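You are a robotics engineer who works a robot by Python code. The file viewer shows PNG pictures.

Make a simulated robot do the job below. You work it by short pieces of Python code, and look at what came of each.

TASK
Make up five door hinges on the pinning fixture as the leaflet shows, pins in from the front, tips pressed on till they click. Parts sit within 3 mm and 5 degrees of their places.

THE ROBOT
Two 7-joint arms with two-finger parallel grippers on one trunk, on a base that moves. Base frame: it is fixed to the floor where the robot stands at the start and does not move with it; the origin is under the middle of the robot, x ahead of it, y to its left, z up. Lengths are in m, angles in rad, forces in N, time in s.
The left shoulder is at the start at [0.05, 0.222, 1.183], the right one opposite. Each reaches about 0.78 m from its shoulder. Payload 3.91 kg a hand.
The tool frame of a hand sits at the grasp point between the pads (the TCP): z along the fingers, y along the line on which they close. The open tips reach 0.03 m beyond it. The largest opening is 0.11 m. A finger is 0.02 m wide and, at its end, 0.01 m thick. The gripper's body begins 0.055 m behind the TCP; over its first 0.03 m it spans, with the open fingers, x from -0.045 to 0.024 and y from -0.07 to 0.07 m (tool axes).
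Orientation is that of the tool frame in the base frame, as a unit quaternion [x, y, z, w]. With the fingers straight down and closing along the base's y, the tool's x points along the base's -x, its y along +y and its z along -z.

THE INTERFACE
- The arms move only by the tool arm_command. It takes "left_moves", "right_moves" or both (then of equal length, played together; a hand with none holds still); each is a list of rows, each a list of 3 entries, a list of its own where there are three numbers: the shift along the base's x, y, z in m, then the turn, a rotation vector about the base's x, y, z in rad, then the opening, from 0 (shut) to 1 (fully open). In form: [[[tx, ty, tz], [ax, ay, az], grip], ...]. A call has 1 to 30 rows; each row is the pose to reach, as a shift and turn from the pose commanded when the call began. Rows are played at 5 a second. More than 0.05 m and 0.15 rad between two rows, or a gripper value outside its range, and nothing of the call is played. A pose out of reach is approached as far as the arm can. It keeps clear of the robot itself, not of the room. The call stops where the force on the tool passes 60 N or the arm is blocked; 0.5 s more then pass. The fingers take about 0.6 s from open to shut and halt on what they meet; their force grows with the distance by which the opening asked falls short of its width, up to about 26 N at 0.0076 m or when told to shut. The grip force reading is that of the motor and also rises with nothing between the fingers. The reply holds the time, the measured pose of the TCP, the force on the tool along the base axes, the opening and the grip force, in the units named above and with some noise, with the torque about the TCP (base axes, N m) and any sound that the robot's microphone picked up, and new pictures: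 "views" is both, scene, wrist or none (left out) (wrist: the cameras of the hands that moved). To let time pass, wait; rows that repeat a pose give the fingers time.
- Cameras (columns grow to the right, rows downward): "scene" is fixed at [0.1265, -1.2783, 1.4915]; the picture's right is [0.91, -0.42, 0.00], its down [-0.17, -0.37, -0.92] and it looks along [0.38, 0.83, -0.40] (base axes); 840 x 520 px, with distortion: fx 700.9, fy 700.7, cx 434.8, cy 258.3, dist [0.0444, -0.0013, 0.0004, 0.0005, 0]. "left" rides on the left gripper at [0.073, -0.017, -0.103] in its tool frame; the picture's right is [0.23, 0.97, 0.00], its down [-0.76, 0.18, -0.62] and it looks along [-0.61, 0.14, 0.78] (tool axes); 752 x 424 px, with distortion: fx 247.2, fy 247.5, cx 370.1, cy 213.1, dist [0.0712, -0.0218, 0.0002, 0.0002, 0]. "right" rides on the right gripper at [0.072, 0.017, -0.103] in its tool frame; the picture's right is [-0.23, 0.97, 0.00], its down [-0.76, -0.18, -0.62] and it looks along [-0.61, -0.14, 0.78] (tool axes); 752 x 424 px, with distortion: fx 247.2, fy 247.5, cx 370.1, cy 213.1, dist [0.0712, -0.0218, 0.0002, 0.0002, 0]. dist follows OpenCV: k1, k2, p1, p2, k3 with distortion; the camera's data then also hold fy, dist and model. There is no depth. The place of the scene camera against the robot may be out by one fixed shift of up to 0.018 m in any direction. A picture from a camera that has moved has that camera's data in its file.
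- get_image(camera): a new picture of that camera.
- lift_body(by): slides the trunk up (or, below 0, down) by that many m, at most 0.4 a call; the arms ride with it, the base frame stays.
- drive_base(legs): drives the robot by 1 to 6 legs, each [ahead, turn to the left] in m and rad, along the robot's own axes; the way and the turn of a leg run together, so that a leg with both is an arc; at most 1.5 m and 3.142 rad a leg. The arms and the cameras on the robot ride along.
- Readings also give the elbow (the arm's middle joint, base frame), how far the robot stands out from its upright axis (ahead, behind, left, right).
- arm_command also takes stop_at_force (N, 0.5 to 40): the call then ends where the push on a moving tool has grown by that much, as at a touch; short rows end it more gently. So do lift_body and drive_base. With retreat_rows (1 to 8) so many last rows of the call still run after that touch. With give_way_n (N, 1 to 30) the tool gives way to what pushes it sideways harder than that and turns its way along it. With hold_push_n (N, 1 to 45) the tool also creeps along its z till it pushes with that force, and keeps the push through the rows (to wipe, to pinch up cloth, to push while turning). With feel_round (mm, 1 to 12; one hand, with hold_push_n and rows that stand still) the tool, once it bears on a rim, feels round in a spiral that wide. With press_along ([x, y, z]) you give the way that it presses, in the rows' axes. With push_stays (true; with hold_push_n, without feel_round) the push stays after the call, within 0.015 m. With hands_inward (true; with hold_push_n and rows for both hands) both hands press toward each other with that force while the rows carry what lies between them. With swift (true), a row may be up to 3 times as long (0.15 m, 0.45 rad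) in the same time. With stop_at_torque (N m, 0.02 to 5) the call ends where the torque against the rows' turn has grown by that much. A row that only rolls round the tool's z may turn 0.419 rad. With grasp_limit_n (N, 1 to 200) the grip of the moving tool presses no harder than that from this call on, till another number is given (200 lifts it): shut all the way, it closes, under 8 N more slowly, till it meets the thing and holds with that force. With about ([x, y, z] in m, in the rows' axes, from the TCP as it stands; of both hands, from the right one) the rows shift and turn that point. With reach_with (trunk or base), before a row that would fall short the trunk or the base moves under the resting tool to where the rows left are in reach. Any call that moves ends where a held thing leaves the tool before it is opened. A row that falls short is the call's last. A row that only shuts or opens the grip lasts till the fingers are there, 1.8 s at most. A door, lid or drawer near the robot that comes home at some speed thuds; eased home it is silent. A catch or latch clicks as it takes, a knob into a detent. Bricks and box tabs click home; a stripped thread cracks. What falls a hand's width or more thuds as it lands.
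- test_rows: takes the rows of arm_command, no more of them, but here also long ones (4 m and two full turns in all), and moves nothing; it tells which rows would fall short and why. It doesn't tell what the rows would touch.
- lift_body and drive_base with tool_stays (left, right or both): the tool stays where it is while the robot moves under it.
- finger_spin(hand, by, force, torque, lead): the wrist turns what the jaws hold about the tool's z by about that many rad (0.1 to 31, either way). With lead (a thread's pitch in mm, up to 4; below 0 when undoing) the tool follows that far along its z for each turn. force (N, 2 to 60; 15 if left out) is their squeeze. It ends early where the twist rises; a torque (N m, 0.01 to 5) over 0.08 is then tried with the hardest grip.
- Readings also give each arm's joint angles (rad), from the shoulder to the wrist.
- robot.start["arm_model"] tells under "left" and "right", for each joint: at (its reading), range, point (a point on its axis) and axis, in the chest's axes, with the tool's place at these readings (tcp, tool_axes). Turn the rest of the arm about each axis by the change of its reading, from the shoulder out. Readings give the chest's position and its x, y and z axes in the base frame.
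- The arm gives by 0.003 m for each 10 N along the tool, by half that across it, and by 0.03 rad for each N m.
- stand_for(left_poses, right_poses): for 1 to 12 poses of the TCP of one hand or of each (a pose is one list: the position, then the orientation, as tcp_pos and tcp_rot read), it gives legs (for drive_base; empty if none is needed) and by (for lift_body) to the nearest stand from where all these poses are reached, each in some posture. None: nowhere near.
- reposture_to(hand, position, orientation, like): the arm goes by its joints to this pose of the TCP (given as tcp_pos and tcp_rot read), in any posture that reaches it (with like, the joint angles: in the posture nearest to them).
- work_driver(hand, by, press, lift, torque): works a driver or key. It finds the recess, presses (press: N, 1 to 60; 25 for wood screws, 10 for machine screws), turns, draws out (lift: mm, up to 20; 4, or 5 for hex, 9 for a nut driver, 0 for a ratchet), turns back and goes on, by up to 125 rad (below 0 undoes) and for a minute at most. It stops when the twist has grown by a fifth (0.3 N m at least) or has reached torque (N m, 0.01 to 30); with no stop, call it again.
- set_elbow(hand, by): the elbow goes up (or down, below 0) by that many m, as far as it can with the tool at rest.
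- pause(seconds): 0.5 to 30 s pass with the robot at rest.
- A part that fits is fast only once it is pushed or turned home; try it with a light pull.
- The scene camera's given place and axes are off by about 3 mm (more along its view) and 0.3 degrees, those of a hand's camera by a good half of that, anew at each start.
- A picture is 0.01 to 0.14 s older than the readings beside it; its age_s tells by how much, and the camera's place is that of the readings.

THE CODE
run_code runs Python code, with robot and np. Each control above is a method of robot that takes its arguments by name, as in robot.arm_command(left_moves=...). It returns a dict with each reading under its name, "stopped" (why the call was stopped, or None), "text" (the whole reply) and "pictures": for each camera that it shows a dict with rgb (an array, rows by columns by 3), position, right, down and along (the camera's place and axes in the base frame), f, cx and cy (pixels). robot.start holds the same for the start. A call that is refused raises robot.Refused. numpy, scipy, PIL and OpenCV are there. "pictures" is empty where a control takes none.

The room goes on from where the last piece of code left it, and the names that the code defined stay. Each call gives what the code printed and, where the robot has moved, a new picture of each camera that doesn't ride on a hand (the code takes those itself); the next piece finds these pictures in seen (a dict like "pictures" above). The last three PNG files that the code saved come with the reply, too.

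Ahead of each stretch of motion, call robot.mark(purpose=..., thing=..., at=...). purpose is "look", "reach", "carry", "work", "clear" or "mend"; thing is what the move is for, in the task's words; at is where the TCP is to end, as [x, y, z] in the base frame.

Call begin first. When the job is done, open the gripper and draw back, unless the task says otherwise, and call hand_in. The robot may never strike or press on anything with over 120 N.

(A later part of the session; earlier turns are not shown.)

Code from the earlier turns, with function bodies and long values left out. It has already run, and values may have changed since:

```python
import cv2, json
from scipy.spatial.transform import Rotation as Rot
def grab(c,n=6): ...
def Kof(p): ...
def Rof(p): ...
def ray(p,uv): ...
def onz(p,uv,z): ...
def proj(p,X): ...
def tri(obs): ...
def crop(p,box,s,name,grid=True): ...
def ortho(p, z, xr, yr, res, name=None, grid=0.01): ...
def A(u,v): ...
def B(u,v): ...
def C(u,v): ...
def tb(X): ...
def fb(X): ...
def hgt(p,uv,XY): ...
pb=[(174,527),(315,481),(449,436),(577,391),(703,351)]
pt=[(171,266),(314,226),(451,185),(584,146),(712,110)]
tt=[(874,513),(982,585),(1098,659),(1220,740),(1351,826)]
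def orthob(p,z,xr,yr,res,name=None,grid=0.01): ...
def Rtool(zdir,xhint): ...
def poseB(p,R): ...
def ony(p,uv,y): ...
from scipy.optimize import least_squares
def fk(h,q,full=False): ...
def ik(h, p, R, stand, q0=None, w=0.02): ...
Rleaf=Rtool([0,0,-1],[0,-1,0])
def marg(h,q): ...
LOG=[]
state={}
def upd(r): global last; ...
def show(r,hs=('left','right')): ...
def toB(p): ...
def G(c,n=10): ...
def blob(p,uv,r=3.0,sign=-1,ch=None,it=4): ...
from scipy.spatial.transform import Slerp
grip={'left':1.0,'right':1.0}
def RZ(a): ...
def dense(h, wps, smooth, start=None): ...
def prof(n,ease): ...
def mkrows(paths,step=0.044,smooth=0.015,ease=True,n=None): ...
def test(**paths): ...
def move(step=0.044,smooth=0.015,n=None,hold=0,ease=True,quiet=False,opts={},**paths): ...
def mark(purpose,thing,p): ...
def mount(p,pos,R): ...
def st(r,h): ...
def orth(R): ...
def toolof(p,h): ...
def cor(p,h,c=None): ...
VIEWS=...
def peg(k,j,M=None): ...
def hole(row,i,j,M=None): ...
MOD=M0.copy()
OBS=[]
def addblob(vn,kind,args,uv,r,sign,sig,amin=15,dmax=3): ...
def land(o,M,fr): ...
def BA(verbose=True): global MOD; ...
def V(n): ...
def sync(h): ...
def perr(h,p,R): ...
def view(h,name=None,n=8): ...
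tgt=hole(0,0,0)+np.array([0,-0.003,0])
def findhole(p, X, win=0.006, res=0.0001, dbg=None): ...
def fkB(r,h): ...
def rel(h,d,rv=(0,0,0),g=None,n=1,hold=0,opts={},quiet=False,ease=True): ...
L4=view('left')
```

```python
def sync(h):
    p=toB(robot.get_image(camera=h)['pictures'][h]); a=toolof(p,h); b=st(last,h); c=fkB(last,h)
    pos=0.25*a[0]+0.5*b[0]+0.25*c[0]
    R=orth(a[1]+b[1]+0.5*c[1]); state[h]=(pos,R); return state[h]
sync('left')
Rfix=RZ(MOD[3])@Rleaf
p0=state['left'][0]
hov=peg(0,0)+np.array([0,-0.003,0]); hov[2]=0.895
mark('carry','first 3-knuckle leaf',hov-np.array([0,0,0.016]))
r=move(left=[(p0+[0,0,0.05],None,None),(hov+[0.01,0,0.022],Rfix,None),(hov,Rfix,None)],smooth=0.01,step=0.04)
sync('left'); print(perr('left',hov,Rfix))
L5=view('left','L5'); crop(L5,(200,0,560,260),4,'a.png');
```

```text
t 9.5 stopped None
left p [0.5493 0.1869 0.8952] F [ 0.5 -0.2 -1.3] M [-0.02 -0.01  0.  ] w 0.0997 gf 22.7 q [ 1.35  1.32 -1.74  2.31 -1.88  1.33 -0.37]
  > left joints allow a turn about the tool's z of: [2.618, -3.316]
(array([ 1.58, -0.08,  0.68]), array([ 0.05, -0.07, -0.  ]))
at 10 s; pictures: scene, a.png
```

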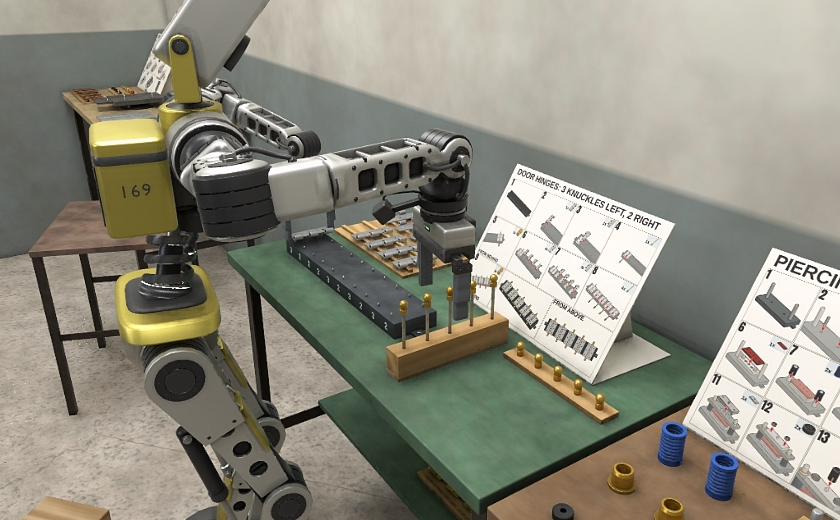

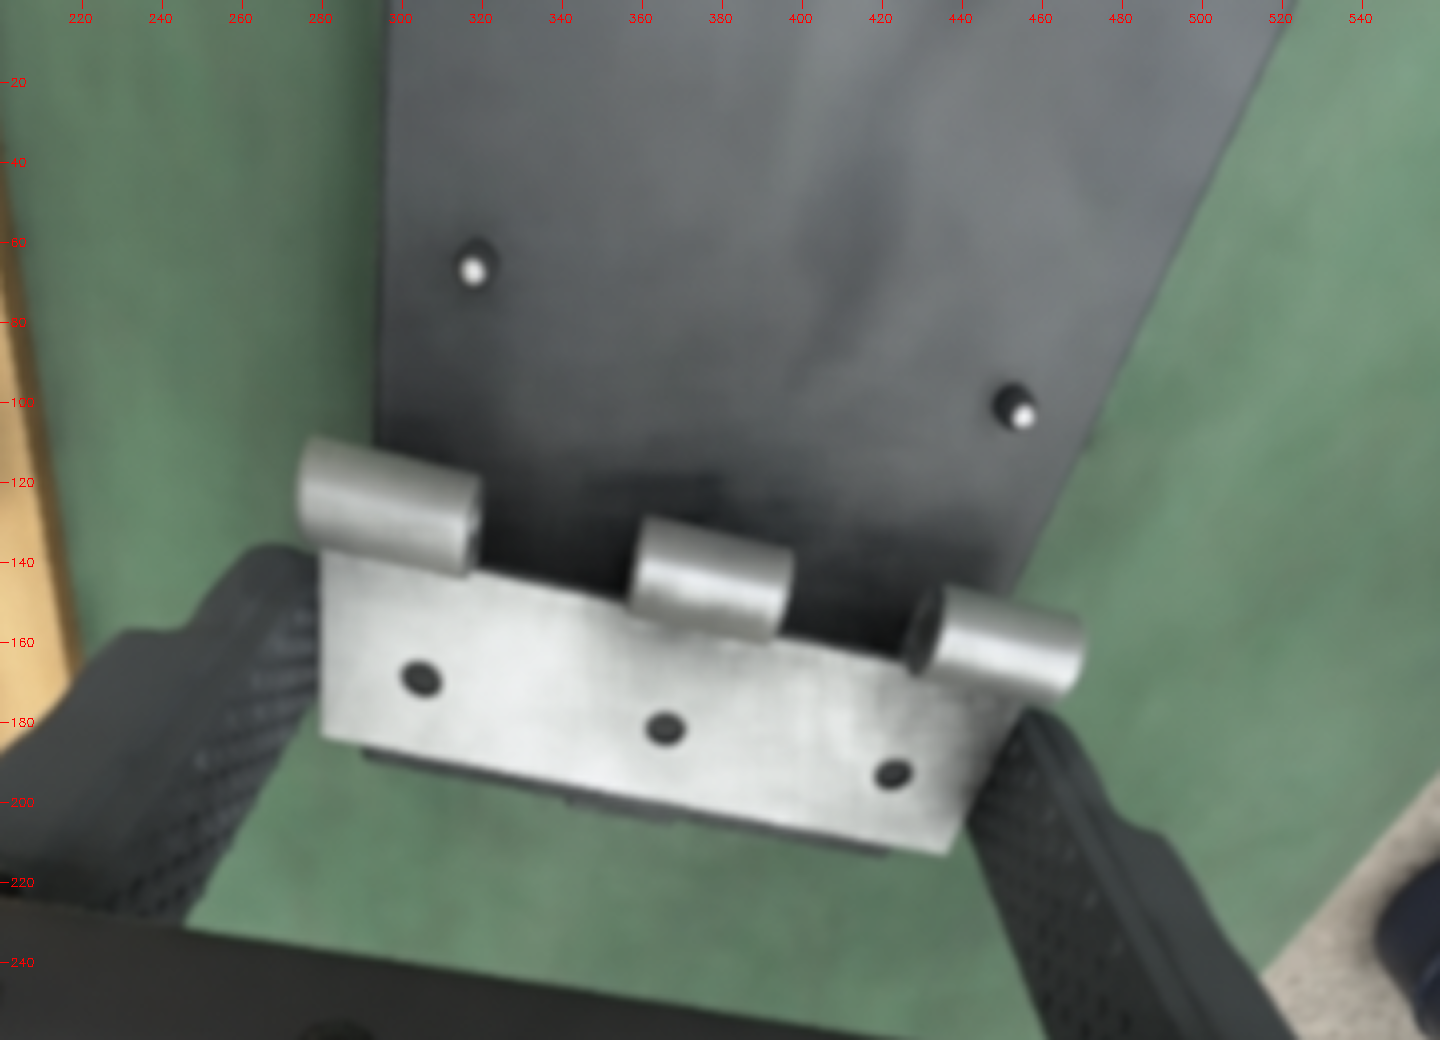

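```python
SP=0.072
def pairpose(p,uva,uvb,sp=SP):
    d=ray(p,[uva,uvb]); d=d/-d[:,2:3]; hh=sp/np.linalg.norm(d[1]-d[0])
    a,b=p['position']+d*hh
    return (a+b)/2,np.arctan2(b[1]-a[1],b[0]-a[0])
def pegtop(p,X):
    # bright flat top of a peg near X
    uv=proj(p,X)[0]; g=p['rgb'].astype(float).mean(2); k=9
    x0,y0=int(round(uv[0])),int(round(uv[1]))
    w=cv2.GaussianBlur(g,(0,0),1.2)[y0-k:y0+k+1,x0-k:x0+k+1]; iy,ix=np.unravel_index(w.argmax(),w.shape)
    x1,y1=x0-k+ix,y0-k+iy
    z=cv2.resize(g[y1-7:y1+8,x1-7:x1+8],None,fx=8,fy=8,interpolation=cv2.INTER_CUBIC)
    yy,xx=np.mgrid[0:120,0:120]; ring=z[np.hypot(xx-59.5,yy-59.5)>48]
    th=max(0.5*(z.max()+np.median(ring)),np.median(ring)+20); m=np.clip(z-th,0,None)*(np.hypot(xx-59.5,yy-59.5)<44)
    return np.array([x1+((m*xx).sum()/m.sum()-59.5)/8,y1+((m*yy).sum()/m.sum()-59.5)/8]),z.max()-np.median(ring)
def heldleaf(p,h='left',off=0.003):
    tp=state[h][0]; c=tp+np.array([0,off,-0.0245])
    uvs=[proj(p,findhole(p,c+[j*0.036,0,0])[0])[0] for j in (-1,0,1)]
    X,ya=pairpose(p,uvs[0],uvs[2]); return X,ya,uvs
def pegpair(p,k):
    a,ca=pegtop(p,peg(k,-1)); b,cb=pegtop(p,peg(k,1)); X,ya=pairpose(p,a,b); return X,ya,(a,b,round(ca),round(cb))
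Xl,yl,uvs=heldleaf(L5); Xp,yp,info=pegpair(L5,1)
print(Xl,np.degrees(yl),uvs); print(Xp,np.degrees(yp),info,peg(1,0))
Xt=Xp+RZ(yp)@np.array([0,0.05,0]); print('shift',(Xt-Xl)*1000,'yaw',np.degrees(yp-yl))
print('leaf in tool',(Xl-toolof(*VIEWS['L5'])[0])*1000)
```

```text
[0.5462 0.1904 0.8718] 0.15211834079062045 [array([422.873 , 193.2672]), array([365.9189, 181.9638]), array([305.0167, 169.4574])]
[0.5455 0.1405 0.8601] 0.0962913870996836 (array([455.5553, 103.8109]), array([317.9226,  67.3999]), 133, 161) [0.547  0.1402 0.8602]
shift [ -0.8246   0.0576 -11.6986] yaw -0.055826953690936855
leaf in tool [ -1.1024   2.5712 -24.7723]
at 10 s; pictures: none, as the robot has not moved
```

```python
def rows_cmd(h,rows,opts={},quiet=False):
    rr=[[fb(np.array(d,float)).tolist(),fb(np.array(rv,float)).tolist(),float(grip[h] if g is None else g)] for d,rv,g in rows]
    r=upd(robot.arm_command(**{h+'_moves':rr},**opts)); grip[h]=rr[-1][2]; LOG.append(r['text'])
    if not quiet: show(r,(h,))
    return r
d=Xt-Xl; z0=state['left'][0][2]
rows=[([d[0],d[1],-z],[0,0,0],None) for z in (0.004,0.008,0.012,0.015,0.0175)]
r=rows_cmd('left',rows,dict(stop_at_force=5))
sync('left'); print('went down',z0-state['left'][0][2])
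L6=view('left','L6'); crop(L6,(200,0,560,260),4,'a.png');
Xp,yp,info=pegpair(L6,1); print(Xp,L6['position'][2]-Xp[2], L5['position'][2]-Xt[2])
```

```text
t 11.2 stopped stopped in row 5 (left hand): the force on the tool changed by as much as was asked; the commanded pose now lies on the row's line, as far along as the tool got
left p [0.5469 0.1876 0.8812] F [-0.2  0.2 -0.7] M [-0.01 -0.07 -0.01] w 0.0997 gf 22.6 q [ 1.31  1.31 -1.76  2.29 -1.92  1.29 -0.36]
  > left joints allow a turn about the tool's z of: [2.618, -3.316]
  > stopped in row 5 (left hand): the force on the tool changed by as much as was asked; the commanded pose now lies on the row's line, as far along as the tool got
went down 0.014628635481330088
[0.5474 0.1402 0.8602] 0.12388713559874687 0.13922232076289887
at 11 s; pictures: scene, a.png
```

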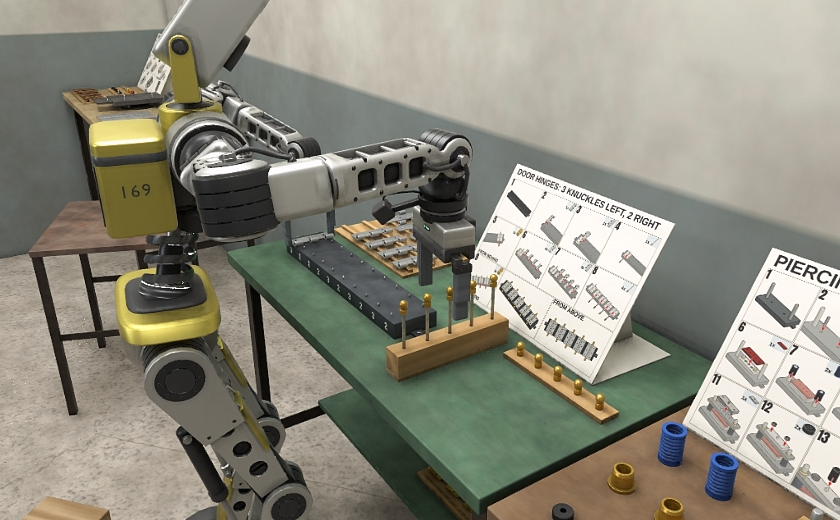

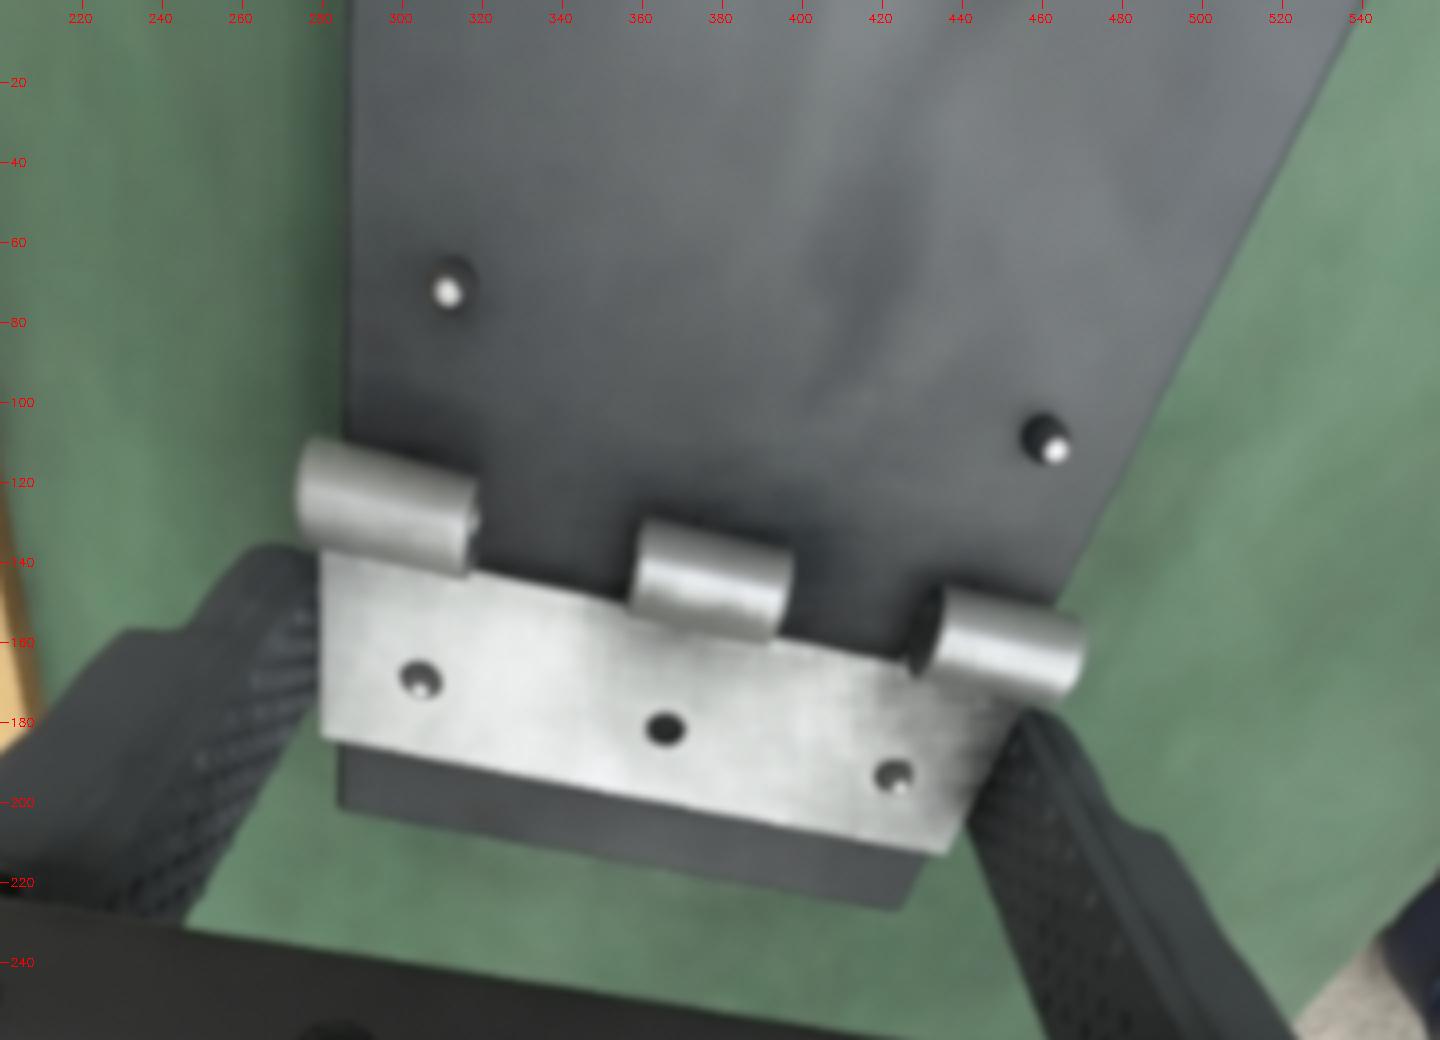

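```python
ZG=0.8625
def leaf_tgt(row,i):
    t=hole(row,i,0)+np.array([0,0.003 if row else -0.003,0]); t[2]=ZG; return t
def release_and_reach(row,i,name):
    p0=state['left'][0]; t=leaf_tgt(row,i)
    mark('clear','placed leaf',p0)
    rel('left',[0,0,0],g=1.0,quiet=True); sync('left'); p0=state['left'][0]
    mark('reach',name,t)
    Rt=RZ(MOD[10])@Rleaf
    path=[(p0+[0,0,0.04],None,None),(t+[0,0,0.058],Rt,None),(t+[0,0,0.016],Rt,None)]
    m=mkrows({'left':path},step=0.044,smooth=0.009)['left_moves']
    for dz in (0.008,0.0):
        m.append([fb(t+[0,0,dz]-p0).tolist(),m[-1][1],1.0])
    tr=robot.test_rows(left_moves=m)['text']
    if 'every row is in reach' not in tr: print(tr); return
    r=upd(robot.arm_command(left_moves=m)); show(r,('left',)); sync('left'); print(perr('left',t,Rt))
def leaf_on_tray(row,i):
    p=view('left'); uvs=[proj(p,findhole(p,hole(row,i,j))[0])[0] for j in (-1,1)]
    X,ya=pairpose(p,*uvs); tp,RR=toolof(G('left',1),'left')
    return X-tp,ya-np.arctan2(-RR[1,1],-RR[0,1]),p
release_and_reach(1,0,'first 2-knuckle leaf')
d,ya,p=leaf_on_tray(1,0); print('leaf in tool',d*1000,np.degrees(ya))
crop(p,(200,0,560,260),4,'a.png');
```

```text
t 14.6 stopped None
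left p [0.8295 0.2365 0.8609] F [-0.2 -0.2  0.6] M [0.01 0.02 0.  ] w 0.1098 gf 0.0 q [ 1.34  0.67 -1.61  0.81 -1.57  1.31 -1.26]
  > left joints allow a turn about the tool's z of: [1.745, -4.189]
(array([ 0.05,  0.34, -1.76]), array([-0.01, -0.11,  0.34]))
leaf in tool [  0.5201  -3.1877 -23.7139] -0.4941460503158182
at 15 s; pictures: scene, a.png
```

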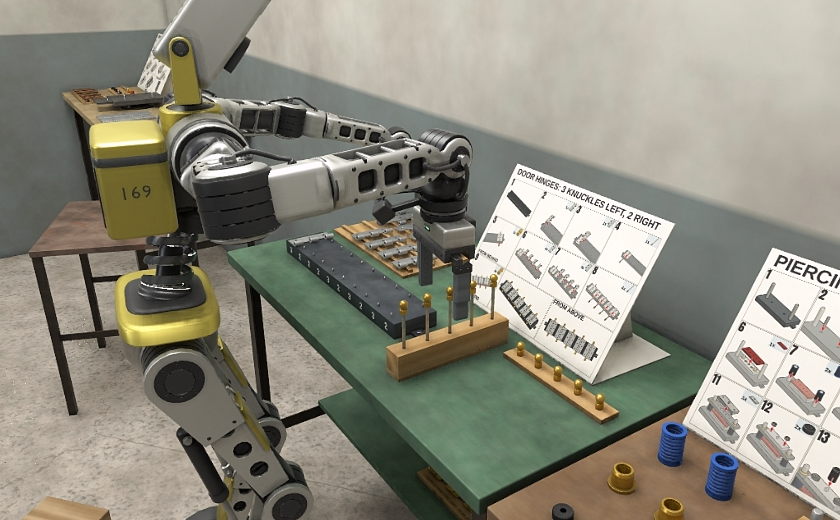

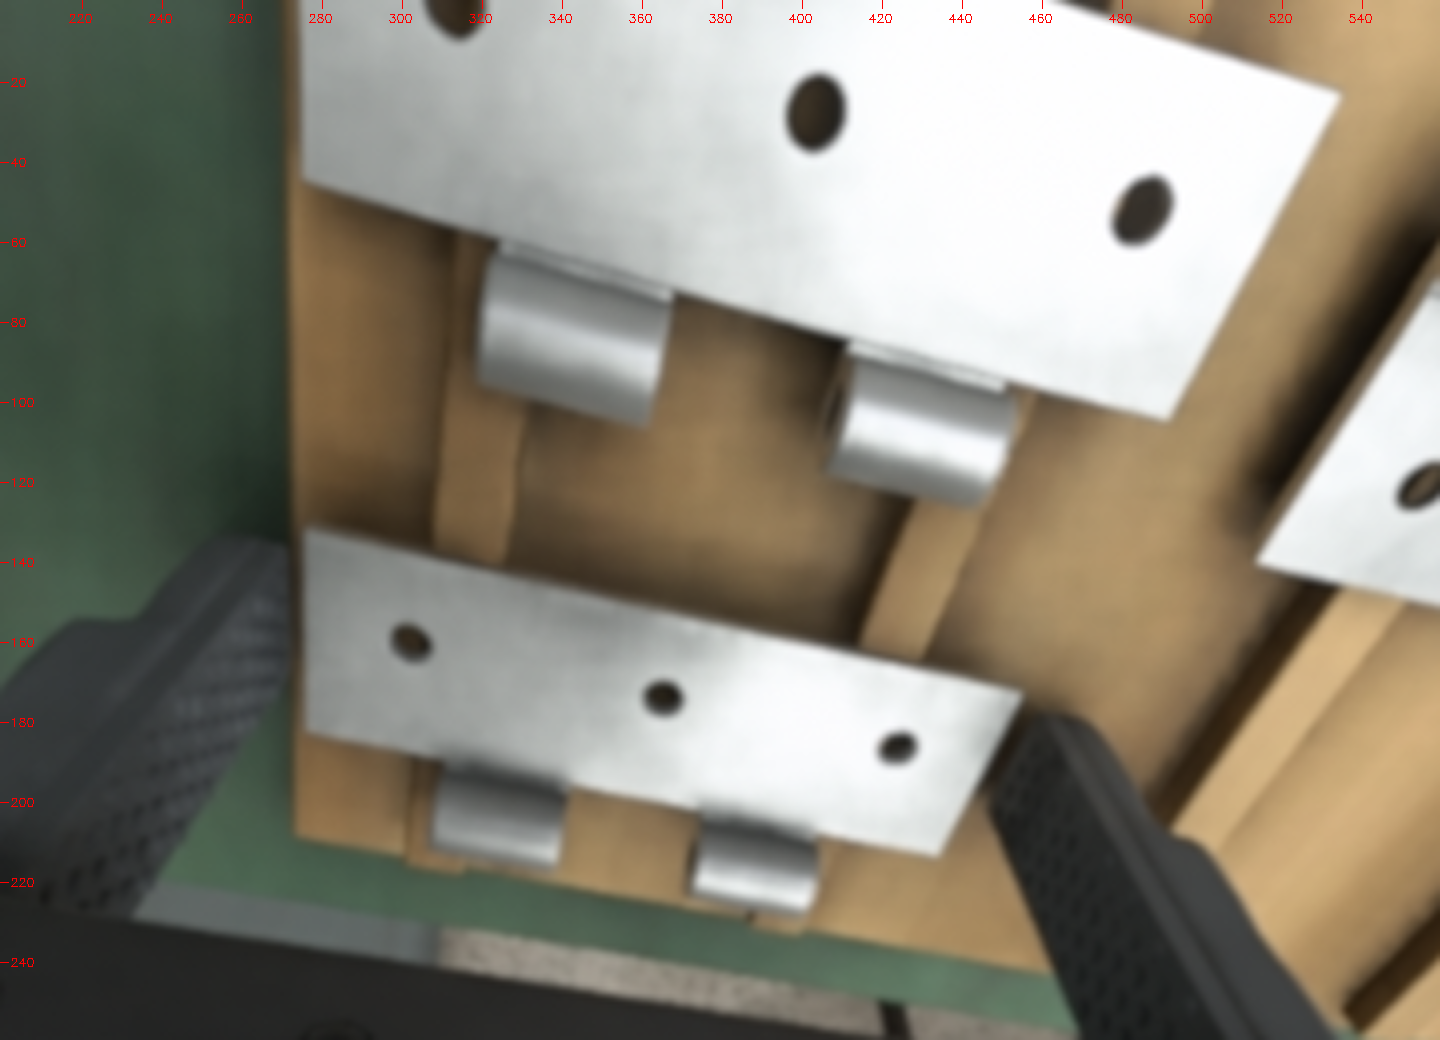

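```python
HELD=np.array([-0.0011,0,-0.0248])
def pinch_and_carry(row,i,k,name):
    d,ya,p=leaf_on_tray(row,i); want=HELD+np.array([0,-0.003 if row else 0.003,0]); s=d-want
    print('leaf offset',(s*1000).round(2),round(np.degrees(ya),2))
    if np.abs(s).max()>0.004 or abs(ya)>0.05: print('TOO FAR'); return False
    mark('reach',name,state['left'][0]+s)
    r=rows_cmd('left',[(s,[0,0,ya-0.0015],1.0),(s,[0,0,ya-0.0015],0.83)],quiet=True)
    print('width',r['left_width'],r['left_finger_force'],r['left_wrist_force'])
    if not(0.097<r['left_width']<0.102): print('BAD GRIP'); return False
    sync('left'); p0=state['left'][0]
    hov=peg(k,0)+np.array([0,0.003 if row else -0.003,0]); hov[2]=0.896
    mark('carry',name,hov-np.array([0,0,0.016]))
    dirn=(p0-hov)*[1,1,0]; dirn/=np.linalg.norm(dirn)
    path=[(p0+[0,0,0.052],None,None),(hov+dirn*0.01+[0,0,0.022],Rfix,None),(hov,Rfix,None)]
    m=mkrows({'left':path},step=0.042,smooth=0.009)['left_moves']; m.append(m[-1])
    tr=robot.test_rows(left_moves=m)['text']
    if 'every row is in reach' not in tr: print(tr); return False
    r=upd(robot.arm_command(left_moves=m)); show(r,('left',)); sync('left'); print(perr('left',hov,Rfix))
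    return True
def leaf_offset(row,k,name=None):
    p=view('left',name); Xl,yl,uvs=heldleaf(p,off=-0.003 if row else 0.003)
    Xp,yp,info=pegpair(p,k+1); Xt=Xp+RZ(yp)@np.array([0,0.05,0])
    print('shift',((Xt-Xl)*1000).round(2),'yaw',round(np.degrees(yp-yl),2),'contrast',info[2:],'peg vs map',((Xp-peg(k+1,0))*1000).round(1),'leaf in tool',((Xl-toolof(G('left',1),'left')[0])*1000).round(1))
    return Xt-Xl,yp-yl,p
if pinch_and_carry(1,0,1,'first 2-knuckle leaf'):
    d,dy,p=leaf_offset(1,1,'L7'); crop(p,(200,0,560,260),4,'a.png')
```

```text
leaf offset [ 1.61 -0.2   1.1 ] -0.49
width 0.0998 22.3 [0.1, 0.0, -0.1]
t 17.6 stopped None
left p [0.5474 0.142  0.8944] F [ 0.2 -0.2 -1. ] M [-0.01 -0.01 -0.01] w 0.0998 gf 22.2 q [ 1.34  1.15 -1.73  2.31 -1.9   1.36 -0.2 ]
  > left joints allow a turn about the tool's z of: [2.793, -3.142]
(array([ 0.52, -0.82, -0.76]), array([ 0.12, -0.14, -0.01]))
shift [ -0.29   0.89 -11.15] yaw -0.11 contrast (131, 156) peg vs map [-0.5  0.3  0.7] leaf in tool [ -1.   -3.7 -24.5]
at 18 s; pictures: scene, a.png
```

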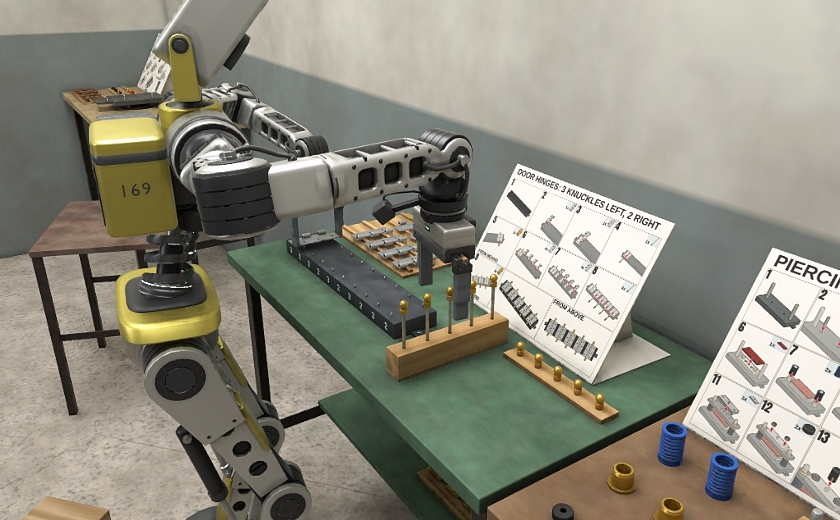

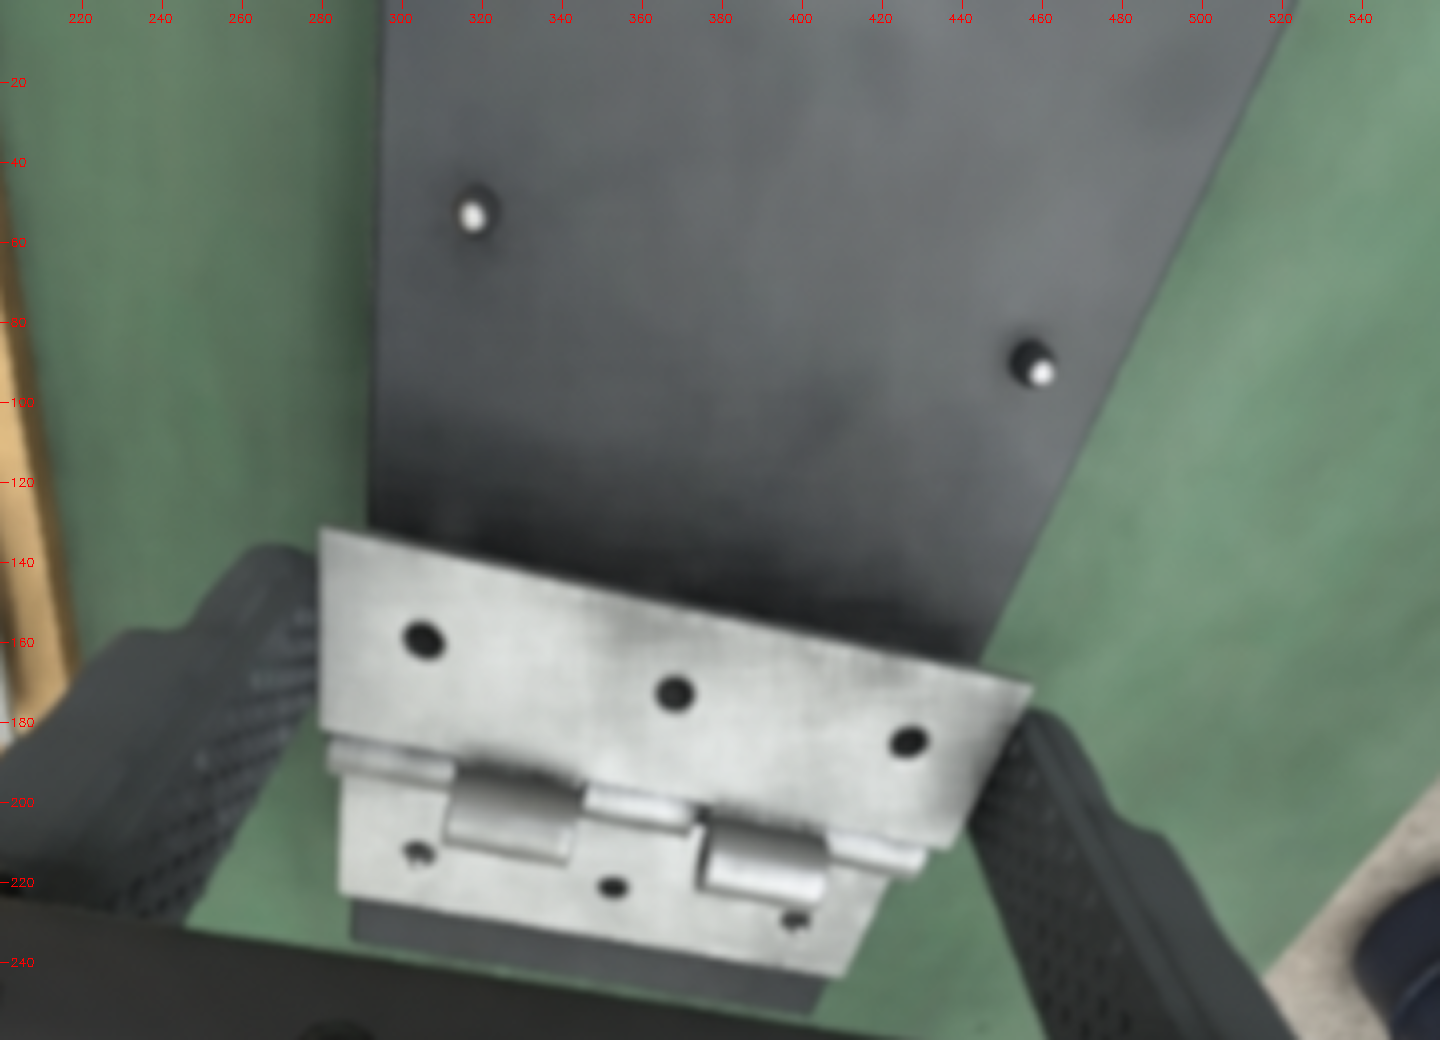

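```python
def lower_leaf(d,dy,k):
    H=-d[2]+0.0040
    zs=[0.0025,0.006,0.0095,0.0125,H]
    r=rows_cmd('left',[([d[0],d[1],-z],[0,0,dy],None) for z in zs],dict(stop_at_force=5),quiet=True)
    print('stopped',r['stopped'] and r['stopped'][:30],'F',tb(np.array(r['left_wrist_force'])).round(1),'M',r['left_moment'])
    sync('left'); p=view('left')
    return p
def depth_check(p,k,row):
    Xp,yp,info=pegpair(p,k+1); tp=toolof(G('left',1),'left')[0]
    dz=(tp[2]-0.0246-Xp[2])*1000; print('leaf top against peg tops, mm',round(dz,1)); return dz
p=lower_leaf(d,dy,1); depth_check(p,1,1); crop(p,(200,0,560,260),4,'a.png');
```

```text
stopped None F [ 0.4 -0.7 -0.9] M [0.01, -0.01, -0.03]
leaf top against peg tops, mm -3.0
at 19 s; pictures: scene, a.png
```

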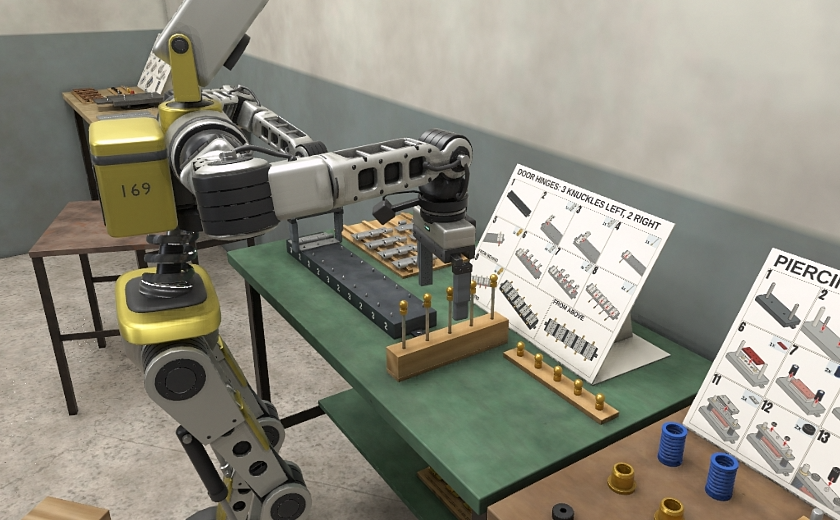

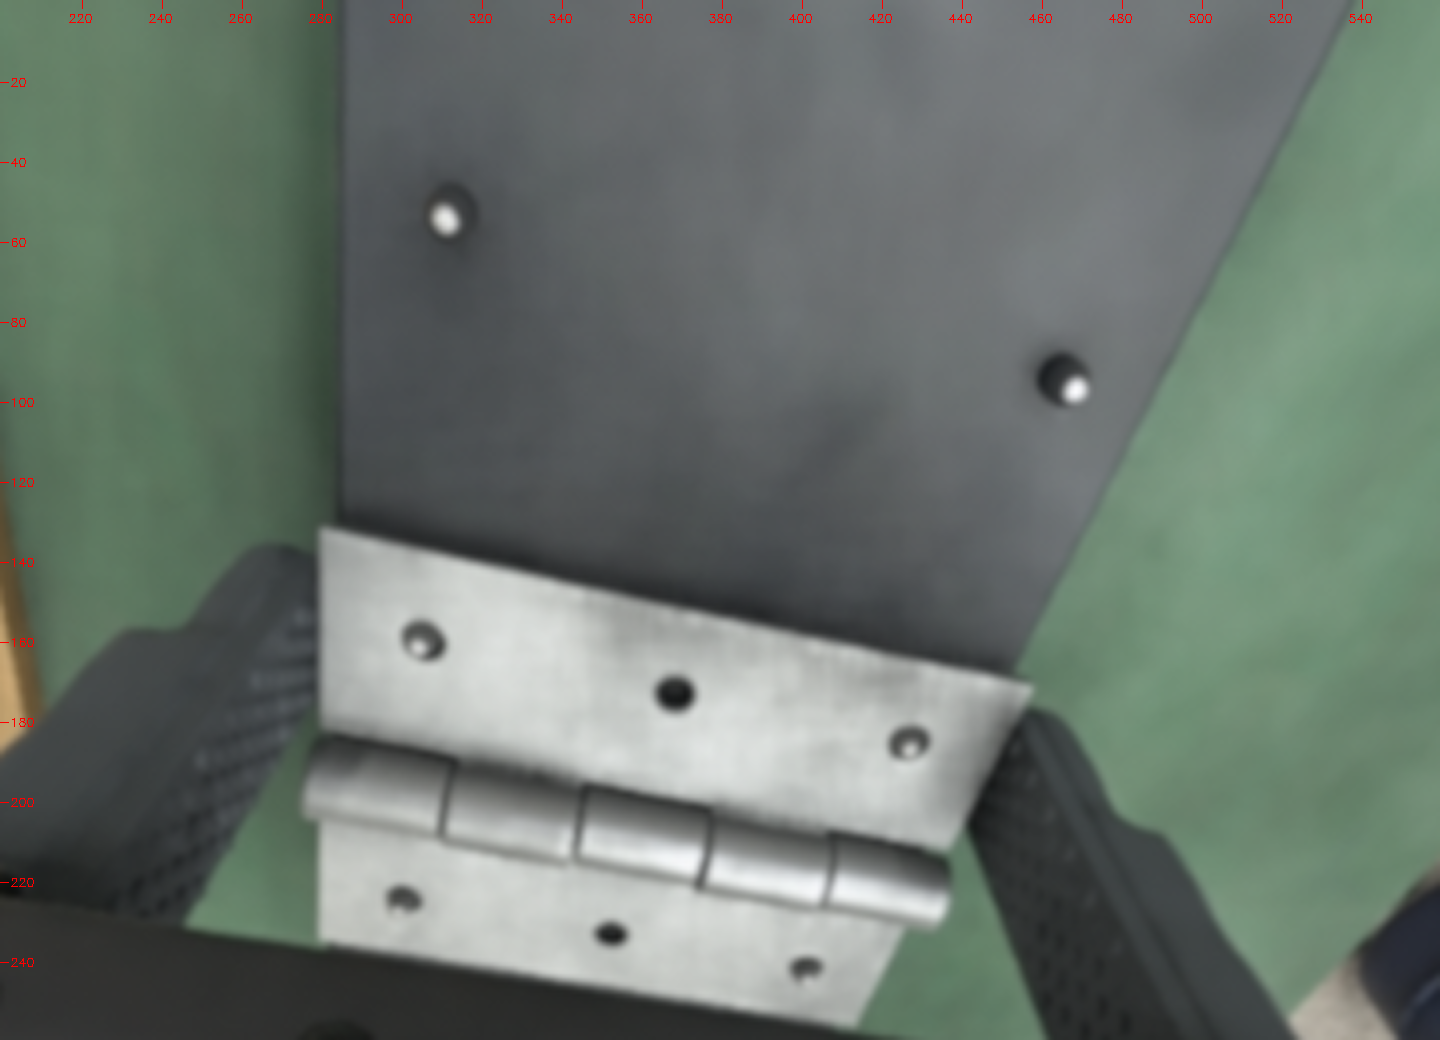

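```python
def gold(p):
    c=p['rgb'].astype(float); return c[...,0]-c[...,2]
R1c=V('R1'); S0c=V('S0')
ballsR=[(1122,138),(1113,262),(1109,355)]
for i in range(3): print('ball',i,tri([(R1c,np.array(ballsR[i])/2-.5),(S0c,B(*pt[i]))]))
baseR=[(1018,108),(1022,207),(1027,287)]
for i in range(3): print('foot',i,tri([(R1c,np.array(baseR[i])/2-.5),(S0c,B(*pb[i]))]))
tipR=[(912,427),(853,445),(798,462),(746,477),(697,491)]
for i in range(5): print('tip',i,tri([(R1c,np.array(tipR[i])/2-.5),(S0c,B(*tt[i]))]))
crop(R1c,(480,30,600,200),8,'a.png'); crop(R1c,(325,185,480,260),10,'b.png')
def Rpinpick(az,beta):
    # tool leans by beta from the vertical, pointing along azimuth az; camera on its lower side
    a=np.array([np.cos(az),np.sin(az),0]); return Rtool(a*np.sin(beta)+np.array([0,0,-np.cos(beta)]),[0,0,-1])
BETA=np.radians(32)
Rins=Rtool([np.cos(BETA),0,-np.sin(BETA)],[0,0,1])
qr=last['right_joint angles']
q,e,er,pts=ik('right',[0.641,-0.403,0.967],Rpinpick(np.pi/2,BETA),(0.208,-0.035,-0.166,1.184),q0=qr); print(q.round(2),e,er,pts[3])
for stand in [(-0.048,0.008,0.3,1.184),(-0.048,0.008,0.45,1.184),(-0.048,0.008,0.6,1.184),(-0.02,0.0,0.5,1.184),(0.0,0.0,0.6,1.184)]:
    for u in (0.35,0.47):
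        q,e,er,pts=ik('right',[u,0.165,0.868],Rins,stand,q0=[0.8,0.6,-0.9,1.8,1.2,-1.3,-1.5]); print(stand,u,q.round(2),round(e,4),round(er,3),pts[3].round(2))
```

```text
ball 0 (array([ 0.4545, -0.3978,  0.9549]), [array([-0.2,  0.3]), array([-0.1,  0. ])])
ball 1 (array([ 0.5018, -0.3977,  0.9538]), [array([-0.1,  0.6]), array([-0.2,  0.1])])
ball 2 (array([ 0.5496, -0.3969,  0.9529]), [array([0. , 0.9]), array([-0.4,  0.3])])
foot 0 (array([ 0.4547, -0.3972,  0.871 ]), [array([ 0.1, -0.3]), array([ 0.1, -0. ])])
foot 1 (array([ 0.5025, -0.3975,  0.8706]), [array([-0.,  0.]), array([-0.,  0.])])
foot 2 (array([ 0.5509, -0.3969,  0.8701]), [array([ 0. , -0.1]), array([ 0.1, -0. ])])
tip 0 (array([ 0.6494, -0.4762,  0.8504]), [array([-0., -0.]), array([ 0., -0.])])
tip 1 (array([ 0.6501, -0.5233,  0.8496]), [array([-0. , -0.2]), array([ 0.1, -0.1])])
tip 2 (array([ 0.6509, -0.5705,  0.8494]), [array([-0. , -0.1]), array([ 0.1, -0.1])])
tip 3 (array([ 0.6512, -0.6176,  0.8486]), [array([0., 0.]), array([-0.,  0.])])
tip 4 (array([ 0.6516, -0.6648,  0.8475]), [array([0. , 0.2]), array([-0.2,  0.2])])
[ 0.97  0.87 -0.76  1.32  1.68 -1.69 -1.4 ] 5.142268957804813e-05 0.0011495596691716925 [ 0.3559 -0.5076  1.0814]
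(-0.048, 0.008, 0.3, 1.184) 0.35 [ 1.    0.   -1.77  1.62  0.06 -1.87 -1.21] 0.0 0.001 [ 0.3  -0.1   1.02]
(-0.048, 0.008, 0.3, 1.184) 0.47 [ 1.04  0.08 -1.63  1.36  0.06 -1.53 -1.37] 0.0 0.001 [ 0.31 -0.12  1.03]
(-0.048, 0.008, 0.45, 1.184) 0.35 [ 0.98  0.15 -1.73  1.73  0.05 -1.96 -1.15] 0.0 0.001 [ 0.32 -0.09  1.01]
(-0.048, 0.008, 0.45, 1.184) 0.47 [ 1.01  0.27 -1.57  1.52  0.04 -1.63 -1.33] 0.0 0.001 [ 0.34 -0.12  1.03]
(-0.048, 0.008, 0.6, 1.184) 0.35 [ 0.59  0.28 -1.33  1.85 -0.37 -1.99 -1.47] 0.0001 0.002 [ 0.29 -0.1   0.95]
(-0.048, 0.008, 0.6, 1.184) 0.47 [ 0.95  0.45 -1.51  1.66  0.02 -1.71 -1.29] 0.0 0.001 [ 0.37 -0.11  1.02]
(-0.02, 0.0, 0.5, 1.184) 0.35 [ 0.6   0.13 -1.4   1.76 -0.4  -1.99 -1.49] 0.0001 0.002 [ 0.29 -0.1   0.94]
(-0.02, 0.0, 0.5, 1.184) 0.47 [ 0.99  0.28 -1.59  1.6   0.04 -1.73 -1.28] 0.0 0.001 [ 0.38 -0.11  1.02]
(0.0, 0.0, 0.6, 1.184) 0.35 [ 0.38  0.13 -1.21  1.84 -0.66 -1.99 -1.64] 0.0001 0.002 [ 0.27 -0.11  0.91]
(0.0, 0.0, 0.6, 1.184) 0.47 [ 0.95  0.38 -1.58  1.73  0.03 -1.84 -1.22] 0.0 0.001 [ 0.41 -0.1   1.02]
at 19 s; pictures: a.png, b.png
```

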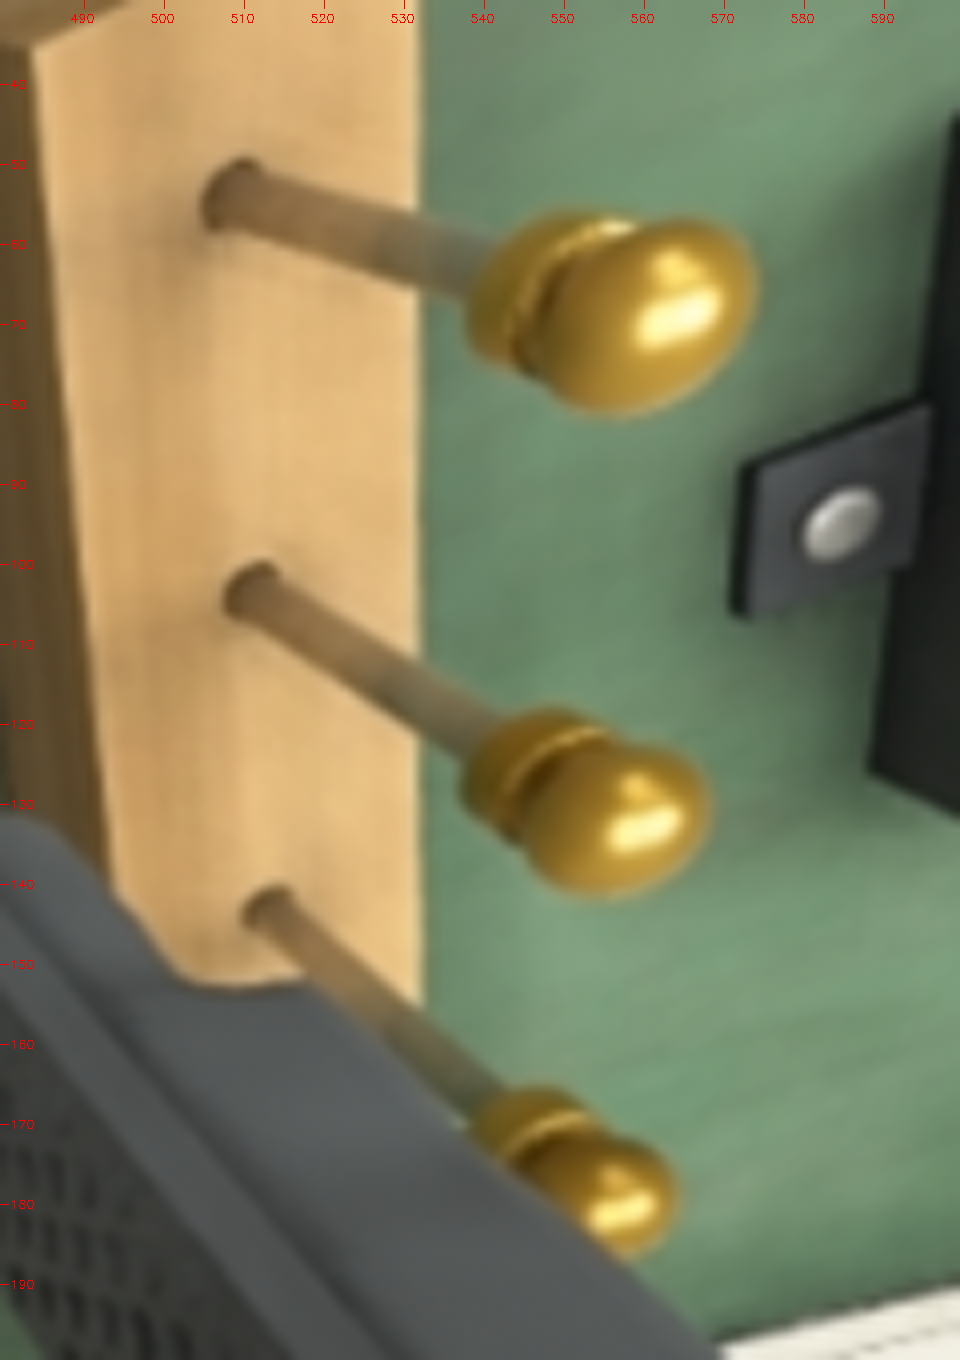

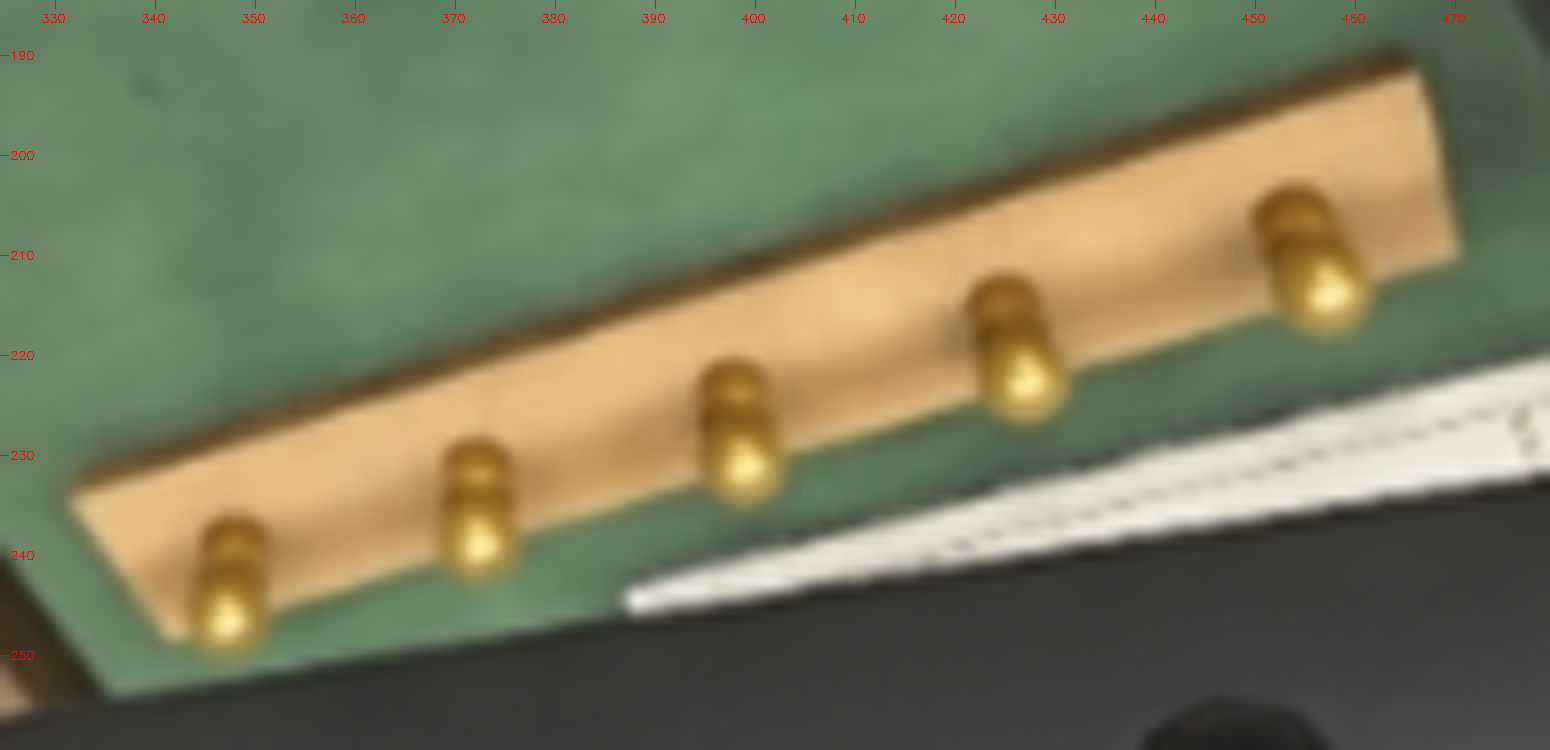

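```python
mark('clear','first 2-knuckle leaf',state['left'][0])
rel('left',[0,0,0],g=1.0,quiet=True); sync('left'); sync('right')
L8=view('left','L8'); crop(L8,(200,0,560,260),4,'a.png')
BALL=np.array([-0.004,0,0.016])
ball=np.array([0.6465,-0.397,0.954]); Rp=Rpinpick(np.pi/2,BETA)
g=ball-Rp@BALL; hov=g-Rp[:,2]*0.04
pl=state['left'][0]; pr=state['right'][0]
paths=dict(left=[(pl+[0,0,0.05],None,None),(pl+[0.01,0.04,0.10],None,None)],right=[((pr+hov)/2+[0,0,0.012],Slerp([0,1],Rot.from_matrix([state['right'][1],Rp]))(0.5).as_matrix(),0.6),(hov,Rp,0.36)])
test(**paths)
mark('reach','first pin',hov)
r=move(**paths,hold=1); sync('left'); sync('right'); print(perr('right',hov,Rp))
R2=view('right','R2'); crop(R2,(200,0,620,260),4,'b.png')
L9=view('left','L9'); crop(L9,(200,0,560,260),4,'c.png');
```

```text
16 rows: every row is in reach
t 23.7 stopped None
left p [0.5577 0.1832 0.9811] F [0.5 0.3 0.3] M [-0.04  0.03  0.  ] w 0.1101 gf 0.1 q [ 1.5   1.33 -1.56  2.34 -1.62  1.55 -0.39]
right p [ 0.646  -0.4314  1.0008] F [-0.6  0.1 -0.5] M [ 0.02  0.04 -0.03] w 0.0397 gf 0.1 q [ 1.    0.82 -0.62  1.21  1.6  -1.85 -1.45]
  > left joints allow a turn about the tool's z of: [2.618, -3.316]
  > right joints allow a turn about the tool's z of: [4.363, -1.571]
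(array([-0.25, -0.79,  1.36]), array([ 0.04, -0.07, -0.01]))
at 24 s; pictures: scene, a.png, b.png, c.png
```

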